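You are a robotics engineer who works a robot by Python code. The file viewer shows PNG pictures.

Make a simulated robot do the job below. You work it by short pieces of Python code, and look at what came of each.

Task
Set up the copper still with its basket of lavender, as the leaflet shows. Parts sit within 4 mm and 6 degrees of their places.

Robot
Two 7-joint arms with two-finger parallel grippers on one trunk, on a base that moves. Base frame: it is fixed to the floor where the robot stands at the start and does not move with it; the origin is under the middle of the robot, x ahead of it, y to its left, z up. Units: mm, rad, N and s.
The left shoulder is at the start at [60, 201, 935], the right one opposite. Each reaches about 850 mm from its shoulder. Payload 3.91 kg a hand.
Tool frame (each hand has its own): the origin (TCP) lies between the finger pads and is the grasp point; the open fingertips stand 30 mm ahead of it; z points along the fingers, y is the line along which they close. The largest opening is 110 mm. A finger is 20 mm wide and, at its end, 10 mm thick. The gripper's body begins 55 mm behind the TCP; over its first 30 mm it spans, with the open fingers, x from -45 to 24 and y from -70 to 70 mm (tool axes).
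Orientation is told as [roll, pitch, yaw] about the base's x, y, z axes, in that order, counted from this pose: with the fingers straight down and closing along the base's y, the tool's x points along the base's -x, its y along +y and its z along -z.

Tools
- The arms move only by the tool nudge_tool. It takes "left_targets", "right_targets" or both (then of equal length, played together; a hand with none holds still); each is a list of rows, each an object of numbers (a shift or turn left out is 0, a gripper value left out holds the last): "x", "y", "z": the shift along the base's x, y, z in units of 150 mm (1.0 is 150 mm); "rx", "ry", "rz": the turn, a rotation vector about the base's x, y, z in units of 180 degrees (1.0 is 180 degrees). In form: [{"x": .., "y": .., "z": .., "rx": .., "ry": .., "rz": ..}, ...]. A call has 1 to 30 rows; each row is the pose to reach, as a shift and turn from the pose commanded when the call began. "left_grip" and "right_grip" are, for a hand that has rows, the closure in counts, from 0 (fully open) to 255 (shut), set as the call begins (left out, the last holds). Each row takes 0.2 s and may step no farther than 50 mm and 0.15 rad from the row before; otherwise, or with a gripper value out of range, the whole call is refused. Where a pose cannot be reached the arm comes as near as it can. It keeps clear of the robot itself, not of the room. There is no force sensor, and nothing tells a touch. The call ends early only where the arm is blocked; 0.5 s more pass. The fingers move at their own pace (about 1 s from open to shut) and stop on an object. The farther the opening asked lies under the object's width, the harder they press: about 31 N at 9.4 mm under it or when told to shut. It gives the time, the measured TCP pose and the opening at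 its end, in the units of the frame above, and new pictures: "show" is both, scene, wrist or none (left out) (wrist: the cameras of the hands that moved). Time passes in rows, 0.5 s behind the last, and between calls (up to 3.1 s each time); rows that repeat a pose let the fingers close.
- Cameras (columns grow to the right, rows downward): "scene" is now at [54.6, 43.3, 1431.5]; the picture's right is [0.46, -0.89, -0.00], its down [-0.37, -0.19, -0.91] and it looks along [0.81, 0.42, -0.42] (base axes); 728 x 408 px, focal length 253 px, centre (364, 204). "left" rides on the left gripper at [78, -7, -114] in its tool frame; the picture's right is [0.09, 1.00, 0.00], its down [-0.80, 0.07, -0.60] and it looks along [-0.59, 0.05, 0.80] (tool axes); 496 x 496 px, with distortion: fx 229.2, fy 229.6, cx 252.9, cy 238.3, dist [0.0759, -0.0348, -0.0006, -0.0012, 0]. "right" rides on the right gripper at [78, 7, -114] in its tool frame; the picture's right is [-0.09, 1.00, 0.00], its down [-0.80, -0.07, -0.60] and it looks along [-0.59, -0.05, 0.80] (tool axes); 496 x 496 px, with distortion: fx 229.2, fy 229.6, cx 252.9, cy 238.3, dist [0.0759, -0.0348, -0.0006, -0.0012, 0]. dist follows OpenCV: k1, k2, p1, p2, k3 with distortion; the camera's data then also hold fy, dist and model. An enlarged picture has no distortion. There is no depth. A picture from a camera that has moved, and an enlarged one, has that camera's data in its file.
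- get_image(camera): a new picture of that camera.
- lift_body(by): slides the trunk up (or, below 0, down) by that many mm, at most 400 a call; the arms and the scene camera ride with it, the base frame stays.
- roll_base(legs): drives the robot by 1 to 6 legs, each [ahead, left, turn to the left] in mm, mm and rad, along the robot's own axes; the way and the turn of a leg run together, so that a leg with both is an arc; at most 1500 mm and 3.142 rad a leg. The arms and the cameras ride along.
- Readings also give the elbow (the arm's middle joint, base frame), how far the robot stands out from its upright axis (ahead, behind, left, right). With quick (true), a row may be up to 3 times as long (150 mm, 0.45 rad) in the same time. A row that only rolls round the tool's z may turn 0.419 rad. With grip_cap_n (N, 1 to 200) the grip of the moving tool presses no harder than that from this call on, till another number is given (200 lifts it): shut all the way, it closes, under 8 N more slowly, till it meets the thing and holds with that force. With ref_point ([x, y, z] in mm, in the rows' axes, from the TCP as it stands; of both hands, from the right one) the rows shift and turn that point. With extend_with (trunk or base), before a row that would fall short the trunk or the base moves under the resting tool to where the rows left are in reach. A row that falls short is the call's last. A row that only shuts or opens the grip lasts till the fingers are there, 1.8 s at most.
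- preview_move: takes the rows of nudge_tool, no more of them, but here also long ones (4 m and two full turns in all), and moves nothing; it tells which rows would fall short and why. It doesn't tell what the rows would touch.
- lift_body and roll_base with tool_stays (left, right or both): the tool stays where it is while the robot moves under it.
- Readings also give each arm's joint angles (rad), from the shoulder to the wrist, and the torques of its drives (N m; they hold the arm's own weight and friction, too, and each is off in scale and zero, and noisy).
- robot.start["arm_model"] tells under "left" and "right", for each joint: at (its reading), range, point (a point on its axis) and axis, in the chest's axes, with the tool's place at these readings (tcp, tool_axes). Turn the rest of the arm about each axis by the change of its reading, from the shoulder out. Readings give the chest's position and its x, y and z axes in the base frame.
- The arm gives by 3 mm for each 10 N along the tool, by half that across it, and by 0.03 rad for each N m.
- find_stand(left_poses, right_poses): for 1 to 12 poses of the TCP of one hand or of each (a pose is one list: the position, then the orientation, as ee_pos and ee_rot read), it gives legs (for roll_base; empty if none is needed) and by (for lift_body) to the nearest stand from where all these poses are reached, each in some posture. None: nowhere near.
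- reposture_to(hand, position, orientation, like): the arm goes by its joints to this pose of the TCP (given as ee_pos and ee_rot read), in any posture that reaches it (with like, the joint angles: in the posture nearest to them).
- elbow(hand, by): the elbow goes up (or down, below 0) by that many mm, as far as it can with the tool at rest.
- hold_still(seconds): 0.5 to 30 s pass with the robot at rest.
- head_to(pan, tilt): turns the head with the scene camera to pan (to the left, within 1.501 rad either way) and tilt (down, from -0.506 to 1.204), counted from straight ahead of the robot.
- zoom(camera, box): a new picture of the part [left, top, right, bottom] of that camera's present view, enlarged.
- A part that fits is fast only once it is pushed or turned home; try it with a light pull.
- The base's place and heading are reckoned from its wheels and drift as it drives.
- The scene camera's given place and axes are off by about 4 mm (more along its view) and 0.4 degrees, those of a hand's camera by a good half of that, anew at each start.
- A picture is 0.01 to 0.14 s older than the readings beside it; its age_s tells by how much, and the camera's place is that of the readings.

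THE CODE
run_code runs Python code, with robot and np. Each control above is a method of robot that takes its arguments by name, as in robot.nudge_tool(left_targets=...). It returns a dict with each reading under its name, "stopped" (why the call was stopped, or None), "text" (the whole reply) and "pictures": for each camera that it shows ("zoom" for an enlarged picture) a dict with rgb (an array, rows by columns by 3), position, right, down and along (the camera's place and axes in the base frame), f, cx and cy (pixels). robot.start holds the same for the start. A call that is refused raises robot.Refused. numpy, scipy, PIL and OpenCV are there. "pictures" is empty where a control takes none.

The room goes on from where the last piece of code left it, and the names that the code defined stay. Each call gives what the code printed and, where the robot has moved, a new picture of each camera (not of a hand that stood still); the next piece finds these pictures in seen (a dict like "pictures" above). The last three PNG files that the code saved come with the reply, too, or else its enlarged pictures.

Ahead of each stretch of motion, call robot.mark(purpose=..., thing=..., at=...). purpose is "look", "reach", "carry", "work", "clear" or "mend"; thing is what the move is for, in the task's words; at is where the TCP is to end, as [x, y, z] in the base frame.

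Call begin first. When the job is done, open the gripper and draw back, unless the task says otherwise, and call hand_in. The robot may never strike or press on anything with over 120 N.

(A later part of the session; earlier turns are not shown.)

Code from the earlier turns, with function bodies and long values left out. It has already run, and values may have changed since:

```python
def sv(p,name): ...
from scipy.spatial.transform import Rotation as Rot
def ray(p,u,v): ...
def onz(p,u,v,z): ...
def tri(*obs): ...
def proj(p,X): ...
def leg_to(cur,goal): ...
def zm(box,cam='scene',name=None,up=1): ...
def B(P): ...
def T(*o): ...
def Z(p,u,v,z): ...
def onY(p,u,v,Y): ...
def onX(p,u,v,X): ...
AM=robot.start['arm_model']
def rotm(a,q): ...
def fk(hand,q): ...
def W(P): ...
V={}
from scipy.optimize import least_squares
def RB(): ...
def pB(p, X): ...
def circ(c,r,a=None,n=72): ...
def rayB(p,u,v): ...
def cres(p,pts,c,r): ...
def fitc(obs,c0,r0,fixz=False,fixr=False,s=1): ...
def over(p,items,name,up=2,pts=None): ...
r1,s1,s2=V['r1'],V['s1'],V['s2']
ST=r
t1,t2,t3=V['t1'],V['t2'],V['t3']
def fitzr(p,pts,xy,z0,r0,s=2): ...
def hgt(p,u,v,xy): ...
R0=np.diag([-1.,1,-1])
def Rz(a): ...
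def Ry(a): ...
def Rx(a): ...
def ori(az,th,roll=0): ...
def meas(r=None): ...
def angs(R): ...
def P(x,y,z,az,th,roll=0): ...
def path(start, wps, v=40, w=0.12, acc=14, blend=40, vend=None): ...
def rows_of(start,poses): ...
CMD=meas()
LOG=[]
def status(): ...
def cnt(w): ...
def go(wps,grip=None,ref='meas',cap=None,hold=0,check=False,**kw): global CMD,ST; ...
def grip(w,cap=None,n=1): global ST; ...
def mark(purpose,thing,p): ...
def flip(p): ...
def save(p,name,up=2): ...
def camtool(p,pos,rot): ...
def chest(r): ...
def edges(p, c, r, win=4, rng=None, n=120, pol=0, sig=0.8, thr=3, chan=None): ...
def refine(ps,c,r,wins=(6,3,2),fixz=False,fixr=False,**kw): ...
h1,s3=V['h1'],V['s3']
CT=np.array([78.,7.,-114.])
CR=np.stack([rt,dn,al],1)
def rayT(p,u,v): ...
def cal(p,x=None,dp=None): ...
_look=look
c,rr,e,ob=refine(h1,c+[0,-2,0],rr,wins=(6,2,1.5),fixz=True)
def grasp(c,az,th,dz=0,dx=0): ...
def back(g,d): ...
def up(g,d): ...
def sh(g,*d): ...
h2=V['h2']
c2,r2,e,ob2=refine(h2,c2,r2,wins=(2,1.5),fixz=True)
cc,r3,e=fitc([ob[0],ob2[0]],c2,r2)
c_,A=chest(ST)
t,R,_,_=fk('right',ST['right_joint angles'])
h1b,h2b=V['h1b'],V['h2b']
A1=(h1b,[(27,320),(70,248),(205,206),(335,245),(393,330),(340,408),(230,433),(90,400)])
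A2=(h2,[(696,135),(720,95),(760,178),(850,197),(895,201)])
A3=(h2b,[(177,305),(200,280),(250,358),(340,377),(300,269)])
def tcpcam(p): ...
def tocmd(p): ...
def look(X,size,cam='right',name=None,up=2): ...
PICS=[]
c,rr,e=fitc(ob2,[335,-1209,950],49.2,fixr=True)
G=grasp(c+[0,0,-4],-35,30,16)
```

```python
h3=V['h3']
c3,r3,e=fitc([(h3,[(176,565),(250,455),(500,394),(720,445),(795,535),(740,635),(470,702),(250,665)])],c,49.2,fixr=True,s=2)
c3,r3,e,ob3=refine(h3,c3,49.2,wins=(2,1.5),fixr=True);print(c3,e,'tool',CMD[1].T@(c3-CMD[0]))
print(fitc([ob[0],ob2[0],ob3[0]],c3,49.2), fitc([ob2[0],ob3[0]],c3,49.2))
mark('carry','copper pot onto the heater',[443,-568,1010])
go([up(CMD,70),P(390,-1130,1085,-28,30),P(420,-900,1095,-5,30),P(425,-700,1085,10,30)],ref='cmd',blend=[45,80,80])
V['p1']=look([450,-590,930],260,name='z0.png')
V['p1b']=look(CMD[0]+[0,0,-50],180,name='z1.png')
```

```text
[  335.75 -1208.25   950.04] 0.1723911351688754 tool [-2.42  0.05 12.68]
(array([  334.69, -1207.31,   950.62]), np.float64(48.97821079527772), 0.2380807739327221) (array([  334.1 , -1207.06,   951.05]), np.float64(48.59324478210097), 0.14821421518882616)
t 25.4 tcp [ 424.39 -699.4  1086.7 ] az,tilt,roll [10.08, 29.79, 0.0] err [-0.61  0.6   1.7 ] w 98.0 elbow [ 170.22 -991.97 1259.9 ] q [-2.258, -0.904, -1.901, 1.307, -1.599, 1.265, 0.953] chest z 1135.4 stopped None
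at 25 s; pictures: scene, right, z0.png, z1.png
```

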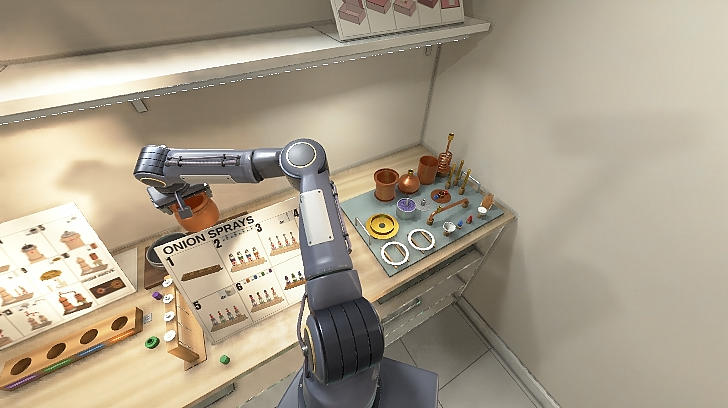

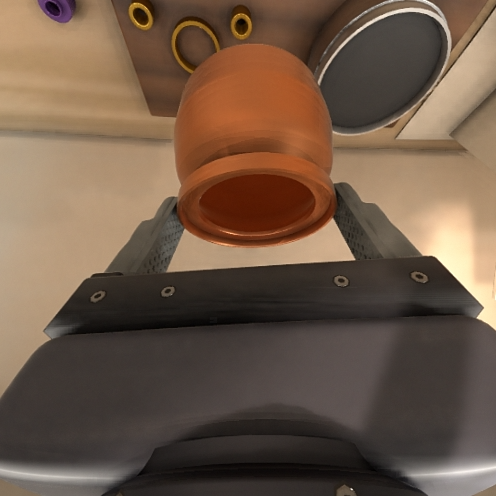

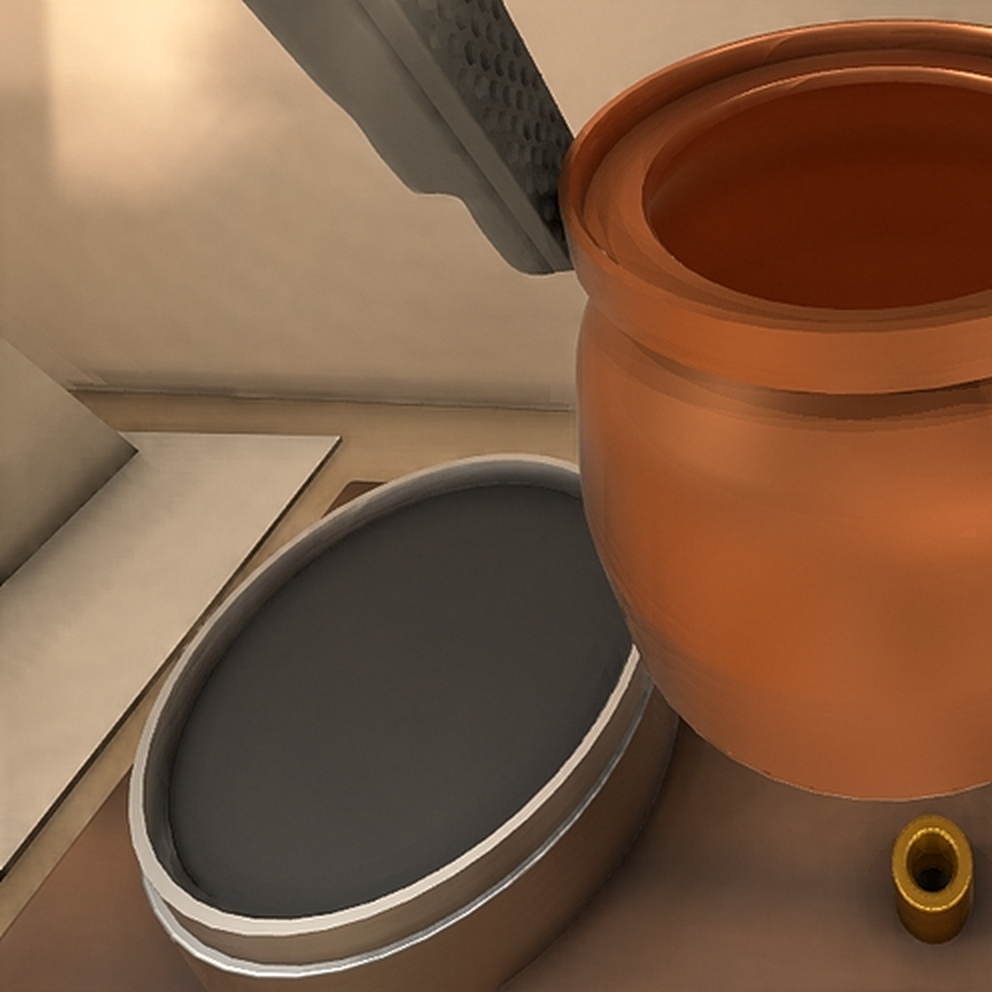

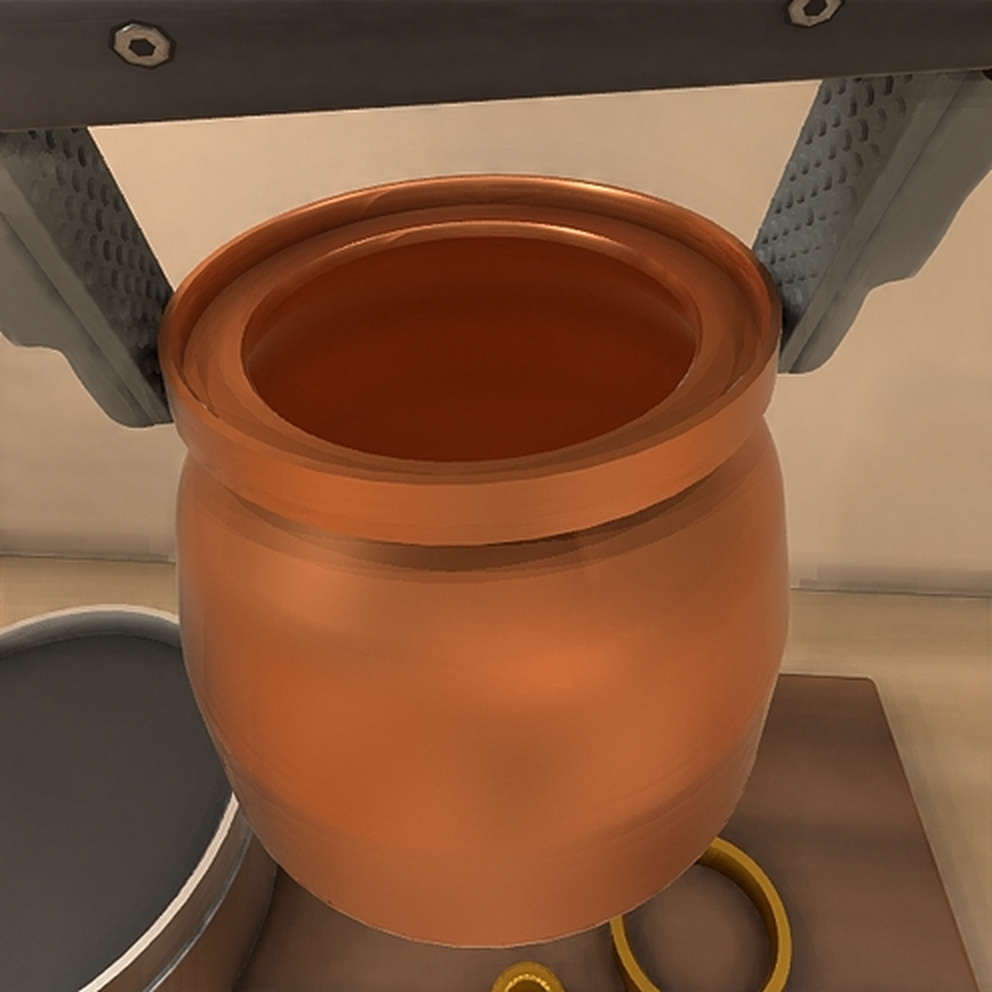

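```python
QR=np.array(AM['right']['range'])
def fkB(q,r=None):
    c_,A=chest(r or ST);t,R,pts,ax=fk('right',q)
    return B(c_+A@t),RB()@A@R,np.array([B(c_+A@p) for p in pts])
def ik(pose,q0,elb=None,we=0.02,r=None):
    def f(q):
        t,R,pts=fkB(q,r);e=[t-pose[0],200*Rot.from_matrix(R@pose[1].T).as_rotvec()]
        e.append(we*(pts[3]-elb) if elb is not None else 1.0*(q-q0))
        return np.concatenate(e)
    S=least_squares(f,np.clip(q0,QR[:,0]+1e-3,QR[:,1]-1e-3),bounds=(QR[:,0],QR[:,1]));return S.x,np.linalg.norm(S.fun[:6])
def dbox(p,lo,hi): return np.linalg.norm(np.maximum(0,np.maximum(np.array(lo)-p,p-np.array(hi))),axis=-1)
def dslab(p,x0,x1,z0,z1,y0,y1):
    a=np.array([x0,z0]);b=np.array([x1,z1]);q=p[:,[0,2]];t=np.clip((q-a)@(b-a)/((b-a)@(b-a)),0,1);d=np.linalg.norm(q-a-t[:,None]*(b-a),axis=1)
    return np.hypot(d,np.maximum(0,np.maximum(y0-p[:,1],p[:,1]-y1)))
def spheres(t,R,E,S,w=110):
    Wr=t-R[:,2]*205;L=[]
    for s in np.linspace(0,1,10):L.append((*(S+(E-S)*s),62 if s>.85 else 55))
    for s in np.linspace(0,1,12):L.append((*(E+(Wr-E)*s),48 if s<1 else 52))
    for z in(-135,-160,-180):L.append((*(t+R@[0,0,z]),48))
    for y in(-55,-25,0,25,55):
        for x in(-30,10):
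            for z in(-70,-100):L.append((*(t+R@[x,y,z]),19))
    L.append((*(t+R@[84,7,-122]),30));L.append((*(t+R@[55,7,-140]),20))
    for s in(-1,1):
        for z in(20,0,-20,-40):L.append((*(t+R@[0,s*(w/2+6),z]),13))
    return np.array(L)
OBS={'onion':lambda p:dslab(p,100,250,858,1127,-1062,-630),'shelf':lambda p:dbox(p,[355,-1750,1383],[600,-40,1430]),'wallR':lambda p:p[:,1]+1722,'wallB':lambda p:590-p[:,0],'lav':lambda p:dslab(p,370,520,858,1127,-460,-20),'rack':lambda p:dbox(p,[60,-620,850],[290,-550,1020])}
def clear(q,w=110,r=None):
    t,R,pts=fkB(q,r);L=spheres(t,R,pts[3],pts[1],w);out={}
    for k,f in OBS.items():
        d=f(L[:,:3])-L[:,3]
        if d.min()<80:out[k]=(round(d.min()),int(d.argmin()))
    return out,pts[3]
q=np.array(ST['right_joint angles']);print(clear(q))
for ps in [P(443,-568,1050,20,30),P(443,-568,1008,20,30),P(443,-568,1090,20,30),P(443,-568,1008,30,30)]:
    q1,e=ik(ps,q);print(q1,round(e,2),clear(q1))
    q1,e=ik(ps,np.array([.5,.9,1.2,1.3,-1.6,1.2,.9]),elb=np.array([100,-800,1500]));print('   up',q1,round(e,2),clear(q1))
p1=V['p1']
pts=[(128,810),(170,665),(300,535),(420,465),(510,453),(575,465),(640,660),(570,785),(430,890),(280,935),(170,905)]
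hr1=[(517,725),(560,640),(683,595),(800,630),(859,725),(810,817),(690,860),(570,818)]
r1['cam']='right';r1['flipped']=False;cal(r1)
print(fitc([(p1,pts),(r1,hr1)],[450,-565,928],60,s=2))
for z in(924,928,932):print(fitc([(p1,pts)],[450,-565,z],60,fixz=True,s=2),fitc([(r1,hr1)],[450,-565,z],60,fixz=True,s=2))
```

```text
({'onion': (18, 45), 'shelf': (70, 21)}, array([ 171.64, -990.83, 1261.18]))
[-2.25 -1.3  -1.57  1.33 -2.01  1.19  0.82] 65.71 ({'onion': (-19, 13), 'rack': (50, 45)}, array([ 200.51, -968.11, 1132.65]))
   up [-0.01  0.93 -0.32  0.92 -0.29  0.76  0.39] 0.1 ({'onion': (40, 45), 'lav': (44, 51), 'rack': (67, 45)}, array([ 106.41, -776.91, 1324.89]))
[-2.25 -1.39 -1.57  1.32 -2.1   1.19  0.82] 59.75 ({'onion': (-44, 14), 'lav': (77, 51), 'rack': (22, 45)}, array([ 199.77, -961.17, 1102.06]))
   up [ 0.01  0.99 -0.31  0.95 -0.31  0.67  0.42] 0.1 ({'onion': (50, 19), 'lav': (36, 51), 'rack': (27, 45)}, array([ 114.53, -771.08, 1309.26]))
[-2.25 -1.21 -1.57  1.33 -1.93  1.19  0.81] 72.02 ({'onion': (0, 9)}, array([ 198.54, -974.31, 1161.67]))
   up [-0.03  0.9  -0.32  0.86 -0.28  0.85  0.36] 0.09 ({'onion': (44, 45), 'shelf': (64, 21), 'lav': (56, 51)}, array([  99.86, -781.42, 1336.11]))
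[-2.25 -1.39 -1.57  1.29 -2.02  1.15  0.62] 51.83 ({'onion': (-46, 14), 'lav': (77, 51), 'rack': (35, 45)}, array([ 199.94, -961.78, 1104.65]))
   up [ 0.03  0.97 -0.34  0.97 -0.12  0.63  0.09] 0.1 ({'onion': (53, 18), 'lav': (41, 51), 'rack': (32, 45)}, array([ 116.07, -776.68, 1311.74]))
(array([ 448.01, -567.49,  914.07]), np.float64(61.75884063187163), 1.4951605179100975)
(array([ 440.56, -574.41,  924.  ]), np.float64(58.40219086244784), 0.6249478235254192) (array([ 444.4 , -570.49,  924.  ]), np.float64(60.03940623602755), 0.44546959118503554)
(array([ 438.09, -576.97,  928.  ]), np.float64(57.35130499579391), 0.6134417609236418) (array([ 441.8 , -572.46,  928.  ]), np.float64(59.5081593150999), 0.44139964461030023)
(array([ 435.61, -579.53,  932.  ]), np.float64(56.30042301747066), 0.6019361737891389) (array([ 439.21, -574.44,  932.  ]), np.float64(58.97692127821419), 0.43733230181716637)
at 25 s; pictures: none, as the robot has not moved
```

```python
def jac(q,r=None):
    c_,A=chest(r or ST);t,R,pts,ax=fk('right',q);M=RB()@A
    J=np.zeros((6,7))
    for i in range(7):
        a=ax[i]/np.linalg.norm(ax[i]);J[:3,i]=M@np.cross(a,t-pts[i]);J[3:,i]=M@a*200
    return B(c_+A@t),M@R,J
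def sim(q,poses,Wt=None,k=0,qn=None,sub=3,r=None):
    q=np.array(q,float);Wi=np.ones(7) if Wt is None else 1/np.array(Wt);out=[]
    for p,R in poses:
        for it in range(sub+2):
            t,Rq,J=jac(q,r);e=np.r_[p-t,200*Rot.from_matrix(R@Rq.T).as_rotvec()]/max(1,sub-it)
            w=Wi.copy()
            for _ in range(2):
                Jp=(w[:,None]*J.T)@np.linalg.inv(J@(w[:,None]*J.T)+1e-1*np.eye(6));dq=Jp@e
                if k and it==0:dq+=(np.eye(7)-Jp@J)@(k*(qn-q))
                bad=(q+dq<QR[:,0])|(q+dq>QR[:,1])
                if not bad.any():break
                w[bad]=1e-6
            q=np.clip(q+dq,QR[:,0],QR[:,1])
        out.append(q.copy())
    return np.array(out)
q0=np.array([-0.503,0.192,-0.602,1.349,-0.241,1.6,-0.099])
pa=path(P(209.7,-744.3,1260.7,44.46,0),[P(170,-1080,1235,-20,20),P(255,-1195,1115,-35,30)],blend=90)
pb=path(LOG[0][0],[LOG[1][0]]);pc=path(LOG[1][0],[LOG[2][0]],v=20)
pd=path(LOG[2][0],[up(LOG[2][0],70),P(390,-1130,1085,-28,30),P(420,-900,1095,-5,30),P(425,-700,1085,10,30)],blend=[45,80,80])
DATA=[(q0,pa),(LOG[0][1]['right_joint angles'],pb),(LOG[1][1]['right_joint angles'],pc),(LOG[2][1]['right_joint angles'],pd)]
for i,(qs,pp) in enumerate(DATA): print(sim(qs,pp)[-1],LOG[i][1]['right_joint angles'])
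```

```text
[-0.42 -0.5  -1.3   1.8  -1.13  0.85  0.83] [-0.407, -0.506, -1.283, 1.798, -1.136, 0.866, 0.829]
[-1.04 -0.68 -1.92  1.7  -1.53  0.73  1.15] [-1.038, -0.672, -1.923, 1.696, -1.522, 0.726, 1.143]
[-1.09 -0.74 -1.98  1.65 -1.59  0.71  1.16] [-1.082, -0.737, -1.976, 1.658, -1.587, 0.712, 1.161]
[-2.25 -0.94 -1.86  1.31 -1.64  1.29  0.95] [-2.258, -0.904, -1.901, 1.307, -1.599, 1.265, 0.953]
at 25 s; pictures: none, as the robot has not moved
```

```python
def held_spheres(t,R,held):
    return np.array([(*(t+R@np.array(h[:3])),h[3]) for h in held]).reshape(-1,4)
def clear(q,w=110,r=None,held=(),lim=80):
    t,R,pts=fkB(q,r);L=np.vstack([spheres(t,R,pts[3],pts[1],w),held_spheres(t,R,held)]);out={}
    for k,f in OBS.items():
        d=f(L[:,:3])-L[:,3]
        if d.min()<lim:out[k]=(round(d.min()),int(d.argmin()))
    return out,pts[3]
def clear_path(Q,w=110,held=(),r=None,lim=80):
    best={}
    for i,q in enumerate(Q):
        for k,v in clear(q,w,r,held,lim)[0].items():
            if k not in best or v[0]<best[k][0]:best[k]=(v[0],v[1],i)
    return best
Rg=ori(0,30);HP=[(*(Rg.T@np.array([8,0,-35])),58),(*(Rg.T@np.array([8,0,-55])),60)]
q=np.array(ST['right_joint angles'])
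res=[]
for A in [None,P(350,-720,1170,10,30),P(300,-740,1240,10,30),P(220,-760,1260,10,30),P(150,-780,1270,10,30),P(100,-780,1270,10,30)]:
    if A is None: qa=q;c0={}
    else:
        Q=sim(q,path(CMD,[P(350,-720,1170,10,30),A] if A[0][0]<340 else [A]));qa=Q[-1];c0=clear_path(Q,held=HP)
    for Bp in [P(425,-620,1085,20,30),P(340,-620,1170,20,30),P(280,-640,1240,20,30),P(200,-680,1260,20,30),P(120,-700,1270,20,30)]:
      for ey in(-800,-950):
        qb,e=ik(Bp,np.array([.5,.9,0,1.3,-.3,1.2,.3]),elb=np.array([50,ey,1500]))
        Q=[qa+(qb-qa)*s for s in np.linspace(0,1,25)];F=[fkB(x) for x in Q];Tt=np.array([f[0] for f in F])
        a,b=Tt[0],Tt[-1];u=np.clip((Tt-a)@(b-a)/((b-a)@(b-a)),0,1);dev=np.linalg.norm(Tt-a-u[:,None]*(b-a),axis=1).max()
        tilt=max(np.degrees(np.arccos(np.clip((f[1]@Rg.T@[0,0,1])[2],-1,1))) for f in F)
        print(None if A is None else A[0],qa.round(1),'->',Bp[0],qb.round(1),'dev',round(dev),'sink',round(min(a[2],b[2])-Tt[:,2].min()),'tilt',round(tilt),clear_path(Q,held=HP,lim=40))
    print(c0)
```

```text
.7 -1.7  1.5 -1.4  1.4  1. ] -> [ 340. -620. 1170.] [ 0.1  0.5  0.1  1.3 -0.7  0.9  0.7] dev 245 sink 0 tilt 24 {'shelf': (-32, 55, 11), 'onion': (39, 56, 23)}
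[ 350. -720. 1170.] [-2.1 -0.7 -1.7  1.5 -1.4  1.4  1. ] -> [ 280. -640. 1240.] [-0.7  0.4 -0.8  1.4 -0.3  1.   0.5] dev 153 sink 0 tilt 11 {'shelf': (24, 25, 8), 'onion': (9, 56, 24)}
[ 350. -720. 1170.] [-2.1 -0.7 -1.7  1.5 -1.4  1.4  1. ] -> [ 280. -640. 1240.] [ 0.1  0.3  0.3  1.4 -0.8  1.1  0.8] dev 226 sink 0 tilt 22 {'shelf': (-15, 55, 10), 'onion': (9, 56, 24)}
[ 350. -720. 1170.] [-2.1 -0.7 -1.7  1.5 -1.4  1.4  1. ] -> [ 200. -680. 1260.] [-1.5  0.2 -1.4  1.7 -0.5  1.   0.7] dev 61 sink 0 tilt 4 {'onion': (29, 56, 8)}
[ 350. -720. 1170.] [-2.1 -0.7 -1.7  1.5 -1.4  1.4  1. ] -> [ 200. -680. 1260.] [ 0.9  0.1  1.3  1.7 -0.9  1.2  0.9] dev 221 sink 0 tilt 26 {'shelf': (0, 55, 8), 'onion': (29, 56, 24)}
[ 350. -720. 1170.] [-2.1 -0.7 -1.7  1.5 -1.4  1.4  1. ] -> [ 120. -700. 1270.] [-1.7 -0.2 -1.   1.8 -1.   1.5  1.2] dev 34 sink 0 tilt 5 {'onion': (4, 56, 8)}
[ 350. -720. 1170.] [-2.1 -0.7 -1.7  1.5 -1.4  1.4  1. ] -> [ 120. -700. 1270.] [-1.7 -0.2 -1.   1.8 -1.   1.5  1.2] dev 34 sink 0 tilt 5 {'onion': (4, 56, 8)}
{'onion': (16, 45, 0), 'shelf': (52, 21, 2)}
[ 300. -740. 1240.] [-2.  -0.5 -1.5  1.5 -1.3  1.5  1. ] -> [ 425. -620. 1085.] [-0.1  0.8 -0.6  1.1 -0.1  0.7  0.2] dev 132 sink 0 tilt 15 {'onion': (22, 56, 0), 'shelf': (2, 55, 12)}
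[ 300. -740. 1240.] [-2.  -0.5 -1.5  1.5 -1.3  1.5  1. ] -> [ 425. -620. 1085.] [ 0.2  0.7 -0.   1.1 -0.6  0.8  0.5] dev 165 sink 0 tilt 23 {'onion': (22, 56, 0), 'shelf': (-23, 55, 12)}
[ 300. -740. 1240.] [-2.  -0.5 -1.5  1.5 -1.3  1.5  1. ] -> [ 340. -620. 1170.] [-0.4  0.5 -0.7  1.3 -0.2  0.8  0.4] dev 108 sink 0 tilt 11 {'onion': (22, 56, 0), 'shelf': (36, 55, 11)}
[ 300. -740. 1240.] [-2.  -0.5 -1.5  1.5 -1.3  1.5  1. ] -> [ 340. -620. 1170.] [ 0.1  0.5  0.1  1.3 -0.7  0.9  0.7] dev 148 sink 0 tilt 20 {'onion': (22, 56, 0), 'shelf': (7, 55, 10)}
[ 300. -740. 1240.] [-2.  -0.5 -1.5  1.5 -1.3  1.5  1. ] -> [ 280. -640. 1240.] [-0.7  0.4 -0.8  1.4 -0.3  1.   0.5] dev 97 sink 0 tilt 7 {'onion': (9, 56, 24)}
[ 300. -740. 1240.] [-2.  -0.5 -1.5  1.5 -1.3  1.5  1. ] -> [ 280. -640. 1240.] [ 0.1  0.3  0.3  1.4 -0.8  1.1  0.8] dev 154 sink 0 tilt 17 {'onion': (9, 56, 24), 'shelf': (23, 55, 9)}
[ 300. -740. 1240.] [-2.  -0.5 -1.5  1.5 -1.3  1.5  1. ] -> [ 200. -680. 1260.] [-1.5  0.2 -1.4  1.7 -0.5  1.   0.7] dev 35 sink 0 tilt 2 {'onion': (22, 56, 0)}
[ 300. -740. 1240.] [-2.  -0.5 -1.5  1.5 -1.3  1.5  1. ] -> [ 200. -680. 1260.] [ 0.9  0.1  1.3  1.7 -0.9  1.2  0.9] dev 163 sink 0 tilt 20 {'onion': (22, 56, 0), 'shelf': (39, 55, 6)}
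[ 300. -740. 1240.] [-2.  -0.5 -1.5  1.5 -1.3  1.5  1. ] -> [ 120. -700. 1270.] [-1.7 -0.2 -1.   1.8 -1.   1.5  1.2] dev 17 sink 0 tilt 2 {'onion': (18, 56, 3)}
[ 300. -740. 1240.] [-2.  -0.5 -1.5  1.5 -1.3  1.5  1. ] -> [ 120. -700. 1270.] [-1.7 -0.2 -1.   1.8 -1.   1.5  1.2] dev 17 sink 0 tilt 2 {'onion': (18, 56, 3)}
{'onion': (16, 45, 0), 'shelf': (51, 21, 2)}
[ 220. -760. 1260.] [-1.7 -0.4 -1.2  1.7 -1.2  1.5  1.1] -> [ 425. -620. 1085.] [-0.1  0.8 -0.6  1.1 -0.1  0.7  0.2] dev 97 sink 0 tilt 6 {'onion': (21, 56, 0), 'shelf': (35, 26, 17)}
[ 220. -760. 1260.] [-1.7 -0.4 -1.2  1.7 -1.2  1.5  1.1] -> [ 425. -620. 1085.] [ 0.2  0.7 -0.   1.1 -0.6  0.8  0.5] dev 121 sink 0 tilt 16 {'onion': (21, 56, 0), 'shelf': (31, 25, 17)}
[ 220. -760. 1260.] [-1.7 -0.4 -1.2  1.7 -1.2  1.5  1.1] -> [ 340. -620. 1170.] [-0.4  0.5 -0.7  1.3 -0.2  0.8  0.4] dev 65 sink 0 tilt 4 {'onion': (18, 56, 21)}
[ 220. -760. 1260.] [-1.7 -0.4 -1.2  1.7 -1.2  1.5  1.1] -> [ 340. -620. 1170.] [ 0.1  0.5  0.1  1.3 -0.7  0.9  0.7] dev 95 sink 0 tilt 14 {'onion': (21, 56, 0)}
[ 220. -760. 1260.] [-1.7 -0.4 -1.2  1.7 -1.2  1.5  1.1] -> [ 280. -640. 1240.] [-0.7  0.4 -0.8  1.4 -0.3  1.   0.5] dev 44 sink 0 tilt 1 {'onion': (9, 56, 24)}
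[ 220. -760. 1260.] [-1.7 -0.4 -1.2  1.7 -1.2  1.5  1.1] -> [ 280. -640. 1240.] [ 0.1  0.3  0.3  1.4 -0.8  1.1  0.8] dev 91 sink 0 tilt 13 {'onion': (9, 56, 24)}
[ 220. -760. 1260.] [-1.7 -0.4 -1.2  1.7 -1.2  1.5  1.1] -> [ 200. -680. 1260.] [-1.5  0.2 -1.4  1.7 -0.5  1.   0.7] dev 11 sink 0 tilt 3 {'onion': (21, 56, 0)}
[ 220. -760. 1260.] [-1.7 -0.4 -1.2  1.7 -1.2  1.5  1.1] -> [ 200. -680. 1260.] [ 0.9  0.1  1.3  1.7 -0.9  1.2  0.9] dev 98 sink 0 tilt 16 {'onion': (21, 56, 0)}
[ 220. -760. 1260.] [-1.7 -0.4 -1.2  1.7 -1.2  1.5  1.1] -> [ 120. -700. 1270.] [-1.7 -0.2 -1.   1.8 -1.   1.5  1.2] dev 5 sink 0 tilt 0 {'onion': (21, 56, 0)}
[ 220. -760. 1260.] [-1.7 -0.4 -1.2  1.7 -1.2  1.5  1.1] -> [ 120. -700. 1270.] [-1.7 -0.2 -1.   1.8 -1.   1.5  1.2] dev 5 sink 0 tilt 0 {'onion': (21, 56, 0)}
{'onion': (-8, 56, 6), 'shelf': (51, 21, 2)}
[ 150. -780. 1270.] [-1.6 -0.5 -0.8  1.9 -1.1  1.7  1.3] -> [ 425. -620. 1085.] [-0.1  0.8 -0.6  1.1 -0.1  0.7  0.2] dev 92 sink 0 tilt 2 {'onion': (11, 56, 16)}
[ 150. -780. 1270.] [-1.6 -0.5 -0.8  1.9 -1.1  1.7  1.3] -> [ 425. -620. 1085.] [ 0.2  0.7 -0.   1.1 -0.6  0.8  0.5] dev 117 sink 0 tilt 11 {'onion': (22, 45, 24)}
[ 150. -780. 1270.] [-1.6 -0.5 -0.8  1.9 -1.1  1.7  1.3] -> [ 340. -620. 1170.] [-0.4  0.5 -0.7  1.3 -0.2  0.8  0.4] dev 56 sink 0 tilt 2 {'onion': (-4, 56, 20)}
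[ 150. -780. 1270.] [-1.6 -0.5 -0.8  1.9 -1.1  1.7  1.3] -> [ 340. -620. 1170.] [ 0.1  0.5  0.1  1.3 -0.7  0.9  0.7] dev 87 sink 0 tilt 10 {'onion': (13, 56, 21)}
[ 150. -780. 1270.] [-1.6 -0.5 -0.8  1.9 -1.1  1.7  1.3] -> [ 280. -640. 1240.] [-0.7  0.4 -0.8  1.4 -0.3  1.   0.5] dev 31 sink 0 tilt 4 {'onion': (9, 56, 23)}
[ 150. -780. 1270.] [-1.6 -0.5 -0.8  1.9 -1.1  1.7  1.3] -> [ 280. -640. 1240.] [ 0.1  0.3  0.3  1.4 -0.8  1.1  0.8] dev 75 sink 0 tilt 10 {'onion': (9, 56, 24)}
[ 150. -780. 1270.] [-1.6 -0.5 -0.8  1.9 -1.1  1.7  1.3] -> [ 200. -680. 1260.] [-1.5  0.2 -1.4  1.7 -0.5  1.   0.7] dev 25 sink 11 tilt 7 {'onion': (29, 56, 23)}
[ 150. -780. 1270.] [-1.6 -0.5 -0.8  1.9 -1.1  1.7  1.3] -> [ 200. -680. 1260.] [ 0.9  0.1  1.3  1.7 -0.9  1.2  0.9] dev 76 sink 0 tilt 15 {'onion': (29, 56, 24)}
[ 150. -780. 1270.] [-1.6 -0.5 -0.8  1.9 -1.1  1.7  1.3] -> [ 120. -700. 1270.] [-1.7 -0.2 -1.   1.8 -1.   1.5  1.2] dev 2 sink 1 tilt 1 {}
[ 150. -780. 1270.] [-1.6 -0.5 -0.8  1.9 -1.1  1.7  1.3] -> [ 120. -700. 1270.] [-1.7 -0.2 -1.   1.8 -1.   1.5  1.2] dev 2 sink 1 tilt 1 {}
{'onion': (-21, 56, 6), 'shelf': (52, 21, 2)}
[ 100. -780. 1270.] [-1.6 -0.5 -0.7  2.  -1.   1.8  1.4] -> [ 425. -620. 1085.] [-0.1  0.8 -0.6  1.1 -0.1  0.7  0.2] dev 96 sink 0 tilt 6 {'onion': (-11, 56, 17)}
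[ 100. -780. 1270.] [-1.6 -0.5 -0.7  2.  -1.   1.8  1.4] -> [ 425. -620. 1085.] [ 0.2  0.7 -0.   1.1 -0.6  0.8  0.5] dev 118 sink 0 tilt 7 {'onion': (17, 56, 17)}
[ 100. -780. 1270.] [-1.6 -0.5 -0.7  2.  -1.   1.8  1.4] -> [ 340. -620. 1170.] [-0.4  0.5 -0.7  1.3 -0.2  0.8  0.4] dev 59 sink 0 tilt 6 {'onion': (-17, 56, 20)}
[ 100. -780. 1270.] [-1.6 -0.5 -0.7  2.  -1.   1.8  1.4] -> [ 340. -620. 1170.] [ 0.1  0.5  0.1  1.3 -0.7  0.9  0.7] dev 84 sink 0 tilt 7 {'onion': (4, 56, 20)}
[ 100. -780. 1270.] [-1.6 -0.5 -0.7  2.  -1.   1.8  1.4] -> [ 280. -640. 1240.] [-0.7  0.4 -0.8  1.4 -0.3  1.   0.5] dev 34 sink 0 tilt 7 {'onion': (6, 56, 23)}
[ 100. -780. 1270.] [-1.6 -0.5 -0.7  2.  -1.   1.8  1.4] -> [ 280. -640. 1240.] [ 0.1  0.3  0.3  1.4 -0.8  1.1  0.8] dev 70 sink 0 tilt 8 {'onion': (9, 56, 24)}
[ 100. -780. 1270.] [-1.6 -0.5 -0.7  2.  -1.   1.8  1.4] -> [ 200. -680. 1260.] [-1.5  0.2 -1.4  1.7 -0.5  1.   0.7] dev 34 sink 17 tilt 9 {'onion': (29, 56, 24)}
[ 100. -780. 1270.] [-1.6 -0.5 -0.7  2.  -1.   1.8  1.4] -> [ 200. -680. 1260.] [ 0.9  0.1  1.3  1.7 -0.9  1.2  0.9] dev 65 sink 0 tilt 14 {'onion': (29, 56, 24)}
[ 100. -780. 1270.] [-1.6 -0.5 -0.7  2.  -1.   1.8  1.4] -> [ 120. -700. 1270.] [-1.7 -0.2 -1.   1.8 -1.   1.5  1.2] dev 4 sink 3 tilt 1 {}
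[ 100. -780. 1270.] [-1.6 -0.5 -0.7  2.  -1.   1.8  1.4] -> [ 120. -700. 1270.] [-1.7 -0.2 -1.   1.8 -1.   1.5  1.2] dev 4 sink 3 tilt 1 {}
{'onion': (-30, 56, 6), 'shelf': (51, 21, 2)}
at 25 s; pictures: none, as the robot has not moved
```

```python
HP=[(*(Rg.T@np.array([8,0,-35])),56)]+[(*(Rg.T@np.array([8+35*np.cos(a),35*np.sin(a),-72])),22) for a in np.arange(6)*np.pi/3]
def run(q,start,wps,held=(),w=110,tag='',r=None,**kw):
    pp=path(start,wps,**kw);Q=sim(q,pp,r=r);t,R,pts=fkB(Q[-1],r)
    err=max(np.linalg.norm(fkB(a,r)[0]-b[0]) for a,b in zip(Q,pp))
    lim=np.minimum(Q-QR[:,0],QR[:,1]-Q).min(0)
    print(tag,len(pp),'q',Q[-1].round(2),'E',pts[3].round(),'err',round(err,1),'lim',lim.argmin(),lim.min().round(2),'dq',np.abs(np.diff(Q,axis=0)).max().round(2) if len(Q)>1 else 0,clear_path(Q,w,held,r,lim=45));return Q[-1]
A=P(240,-745,1280,12,30)
qa=run(q,CMD,[P(385,-705,1150,10,30),P(350,-715,1275,10,30),A],HP,tag='out',blend=30)
for Bp,ey in [(P(270,-660,1280,20,30),-830),(P(270,-660,1280,20,30),-880),(P(300,-640,1275,20,30),-850)]:
    qb,e=ik(Bp,np.array([-.7,.4,-.8,1.4,-.3,1,.5]),elb=np.array([0,ey,1500]))
    Q=[qa+(qb-qa)*s for s in np.linspace(0,1,25)];Tt=np.array([fkB(x)[0] for x in Q]);print(qb,Tt.min(0),Tt.max(0),clear_path(Q,held=HP))
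    q1=run(qb,Bp,[P(365,-610,1265,22,30),P(445,-570,1060,25,30),P(445,-570,1008,25,30)],HP,tag=' pot')
    g=P(75,-1195,885,-20,30)
    q2=run(q1,P(445,-570,1008,25,30),[P(430,-580,1100,25,30),P(330,-720,1190,10,30),P(150,-1120,1180,-20,30),g],tag=' gasket')
    q3=run(q2,g,[P(130,-1170,1170,-20,30),P(330,-800,1190,10,30),P(445,-570,1080,25,30),P(445,-570,1020,25,30)],tag=' back')
    g=P(335,-1322,970,-38,30)
    q4=run(q3,P(445,-570,1020,25,30),[P(430,-600,1110,25,30),P(400,-900,1130,-5,30),P(330,-1250,1080,-35,30),g],tag=' column')
    q5=run(q4,g,[up(g,100),P(420,-1130,1130,-25,30),P(430,-800,1140,5,30),P(445,-570,1130,25,30),P(445,-570,1100,25,30)],tag=' back')
```

```text
out 11 q [-1.84 -0.39 -1.31  1.61 -1.14  1.53  1.01] E [   48. -1056.  1386.] err 7.1 lim 0 0.0 dq 0.14 {'onion': (17, 45, 0), 'shelf': (15, 26, 5)}
[-0.96  0.36 -1.12  1.39 -0.2   1.05  0.36] [ 231.38 -749.33 1280.  ] [ 270.03 -659.98 1314.38] {'onion': (59, 57, 0), 'shelf': (60, 25, 24)}
 pot 13 q [-0.12  1.05 -0.69  0.96  0.27  0.65 -0.  ] E [  91. -735. 1306.] err 0.0 lim 3 0.9 dq 0.15 {'shelf': (0, 26, 3), 'onion': (36, 45, 8), 'lav': (39, 51, 12), 'rack': (30, 45, 12)}
 gasket 29 q [-0.74 -0.51 -2.57  2.24  2.16  0.32 -3.  ] E [  -77. -1152.  1375.] err 5.1 lim 2 0.0 dq 0.53 {'lav': (41, 51, 0), 'rack': (36, 45, 0), 'onion': (27, 51, 14), 'shelf': (42, 21, 4)}
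 back 29 q [-0.29  1.47 -1.77  0.95  1.53  1.08 -0.41] E [  41. -638. 1199.] err 4.0 lim 2 0.0 dq 0.56 {'onion': (23, 51, 13), 'shelf': (44, 21, 22), 'lav': (41, 51, 28), 'rack': (41, 45, 28)}
 column 25 q [ 0.81  1.09 -1.55  1.31  1.69  1.   -0.86] E [ 194. -959. 1207.] err 0.0 lim 2 0.57 dq 0.12 {'onion': (8, 45, 16), 'lav': (45, 51, 0), 'shelf': (43, 21, 5)}
 back 26 q [-0.3   1.35 -1.82  0.85  1.44  1.2  -0.33] E [  45. -652. 1238.] err 0.0 lim 2 0.61 dq 0.12 {'onion': (24, 14, 0), 'shelf': (19, 21, 17)}
[-0.72  0.26 -0.72  1.39 -0.42  1.09  0.5 ] [ 234.28 -753.2  1280.  ] [ 270.01 -659.99 1331.16] {'onion': (59, 57, 0), 'shelf': (61, 25, 24)}
 pot 13 q [-0.04  1.   -0.49  0.96 -0.    0.64  0.14] E [ 105. -757. 1310.] err 0.0 lim 3 0.9 dq 0.14 {'shelf': (0, 26, 3), 'onion': (36, 45, 8), 'lav': (39, 51, 12), 'rack': (30, 45, 12)}
 gasket 29 q [-0.19 -1.46 -1.56  2.27 -2.08  0.85  0.65] E [ -318. -1203.  1148.] err 0.0 lim 1 0.0 dq 0.2 {'lav': (41, 51, 0), 'rack': (36, 45, 0), 'onion': (27, 51, 14), 'shelf': (42, 21, 4)}
 back 29 q [-0.07  1.   -0.56  0.95  0.08  0.66  0.1 ] E [  98. -752. 1314.] err 0.0 lim 1 0.02 dq 0.22 {'onion': (23, 51, 13), 'shelf': (44, 21, 22), 'lav': (41, 51, 28), 'rack': (41, 45, 28)}
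 column 25 q [ 1.15  0.63 -0.55  1.31  0.72  0.46 -0.56] E [  109. -1052.  1330.] err 0.0 lim 3 0.92 dq 0.14 {'lav': (45, 51, 0), 'onion': (8, 45, 16), 'shelf': (43, 21, 5)}
 back 26 q [-0.12  0.92 -0.6   0.85  0.09  0.85  0.09] E [  84. -761. 1339.] err 0.0 lim 3 0.79 dq 0.12 {'shelf': (19, 21, 17)}
[-0.64  0.38 -0.76  1.27 -0.28  1.07  0.4 ] [ 238.09 -754.4  1275.  ] [ 300.01 -639.99 1341.76] {'onion': (58, 59, 24), 'shelf': (36, 25, 24)}
 pot 12 q [-0.06  1.01 -0.53  0.96  0.04  0.64  0.12] E [ 103. -754. 1310.] err 0.0 lim 3 0.9 dq 0.12 {'shelf': (0, 26, 2), 'onion': (36, 45, 7), 'lav': (39, 51, 11), 'rack': (30, 45, 11)}
 gasket 29 q [-0.19 -1.47 -1.56  2.27 -2.08  0.85  0.65] E [ -319. -1203.  1147.] err 0.0 lim 1 0.0 dq 0.25 {'lav': (41, 51, 0), 'rack': (36, 45, 0), 'onion': (27, 51, 14), 'shelf': (42, 21, 4)}
 back 29 q [-0.07  1.   -0.56  0.95  0.08  0.66  0.1 ] E [  98. -752. 1314.] err 0.0 lim 1 0.02 dq 0.22 {'onion': (23, 51, 13), 'shelf': (44, 21, 22), 'lav': (41, 51, 28), 'rack': (41, 45, 28)}
 column 25 q [ 1.15  0.63 -0.55  1.31  0.72  0.46 -0.56] E [  109. -1052.  1330.] err 0.0 lim 3 0.92 dq 0.14 {'lav': (45, 51, 0), 'onion': (8, 45, 16), 'shelf': (43, 21, 5)}
 back 26 q [-0.12  0.92 -0.6   0.85  0.09  0.85  0.09] E [  84. -761. 1339.] err 0.0 lim 3 0.79 dq 0.12 {'shelf': (19, 21, 17)}
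at 25 s; pictures: none, as the robot has not moved
```

```python
wp=[P(392,-735,1160,10,30),P(330,-750,1270,10,30),P(240,-745,1280,12,30)]
qa=run(q,CMD,wp,HP,tag='out',blend=30)
mark('mend','copper pot (arm at a joint limit: change to elbow-up posture)',[270,-660,1280])
go(wp,ref='cmd',blend=30)
```

```text
out 11 q [-1.84 -0.39 -1.31  1.61 -1.14  1.53  1.01] E [   48. -1056.  1386.] err 0.0 lim 0 0.0 dq 0.1 {'onion': (18, 45, 0), 'shelf': (24, 26, 6)}
t 28.8 tcp [ 240.01 -745.98 1281.3 ] az,tilt,roll [11.72, 29.74, -0.05] err [ 0.01 -0.98  1.3 ] w 98.0 elbow [   47.16 -1056.29  1390.2 ] q [-1.831, -0.389, -1.293, 1.611, -1.129, 1.536, 1.007] chest z 1136.1 stopped None
at 29 s; pictures: scene, right
```

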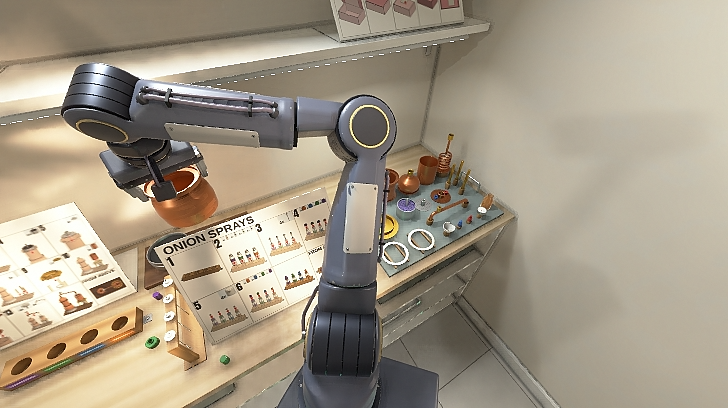

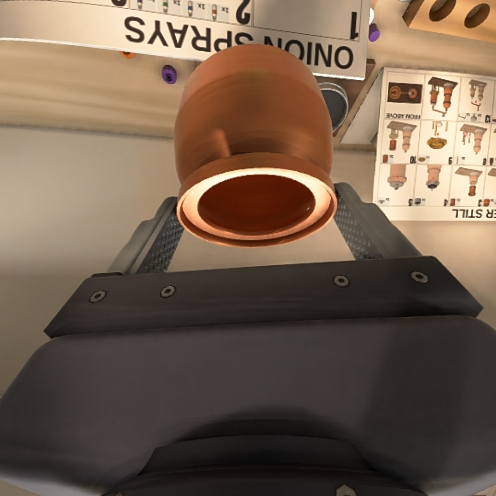

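```python
lf=flip(robot.zoom(camera='right',box=[355,65,496,225])['pictures']['zoom']);save(lf,'z0.png',2.5)
Bp=P(270,-660,1280,20,30)
qb,e=ik(Bp,np.array([-.7,.4,-.8,1.4,-.3,1,.5]),elb=np.array([0,-880,1500]));print(qb)
def rpy(R): return Rot.from_matrix(RB().T@R@R0).as_euler('xyz').tolist()
ST=robot.reposture_to(hand='right',position=W(Bp[0]).tolist(),orientation=rpy(Bp[1]),like=qb.tolist());CMD=Bp;status()
```

```text
[-0.71  0.26 -0.72  1.39 -0.42  1.09  0.5 ]
t 31.5 tcp [ 269.56 -659.82 1280.7 ] az,tilt,roll [19.85, 30.14, -0.35] err [-0.44  0.18  0.7 ] w 98.0 elbow [ -45.32 -920.09 1462.1 ] q [-0.698, 0.251, -0.689, 1.395, -0.449, 1.096, 0.518] chest z 1135.6 stopped None
at 32 s; pictures: scene, right, z0.png
```

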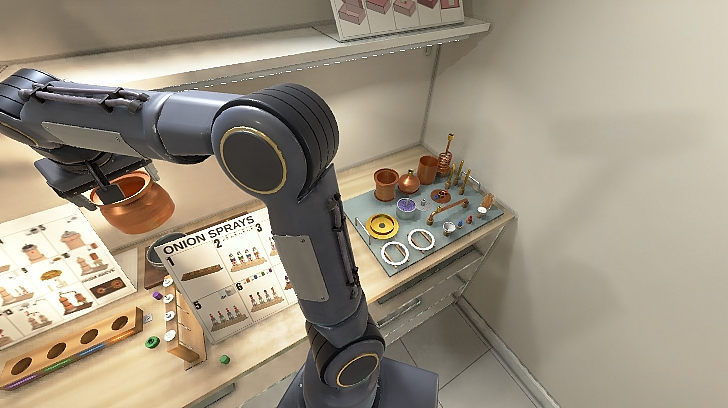

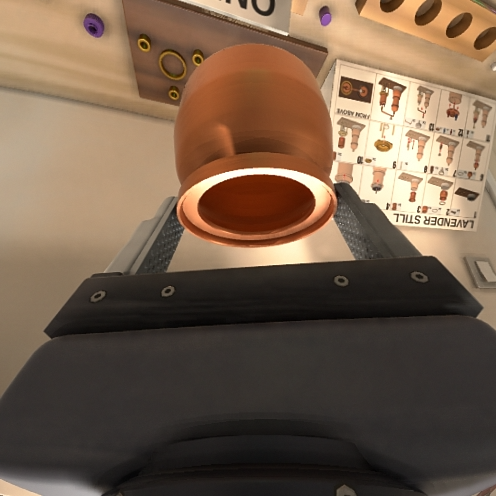

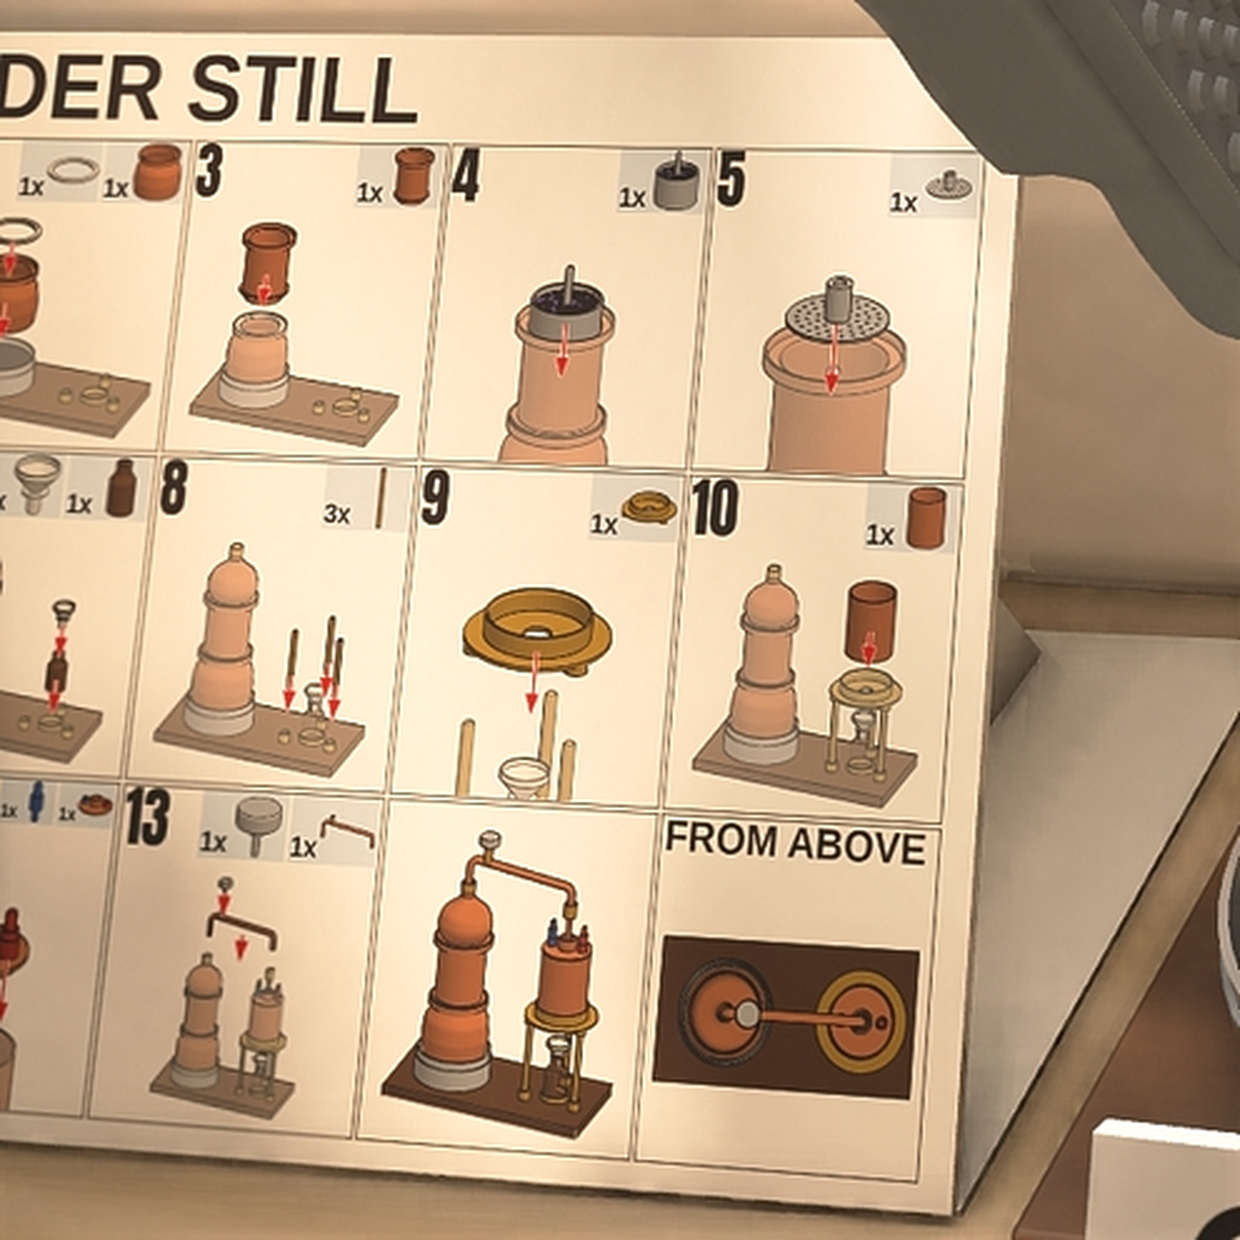

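```python
V['b1']=look([455,-735,880],230,name='z0.png')
V['b2']=look([380,-490,870],200,name='z1.png')
```

```text
at 32 s; pictures: z0.png, z1.png
```

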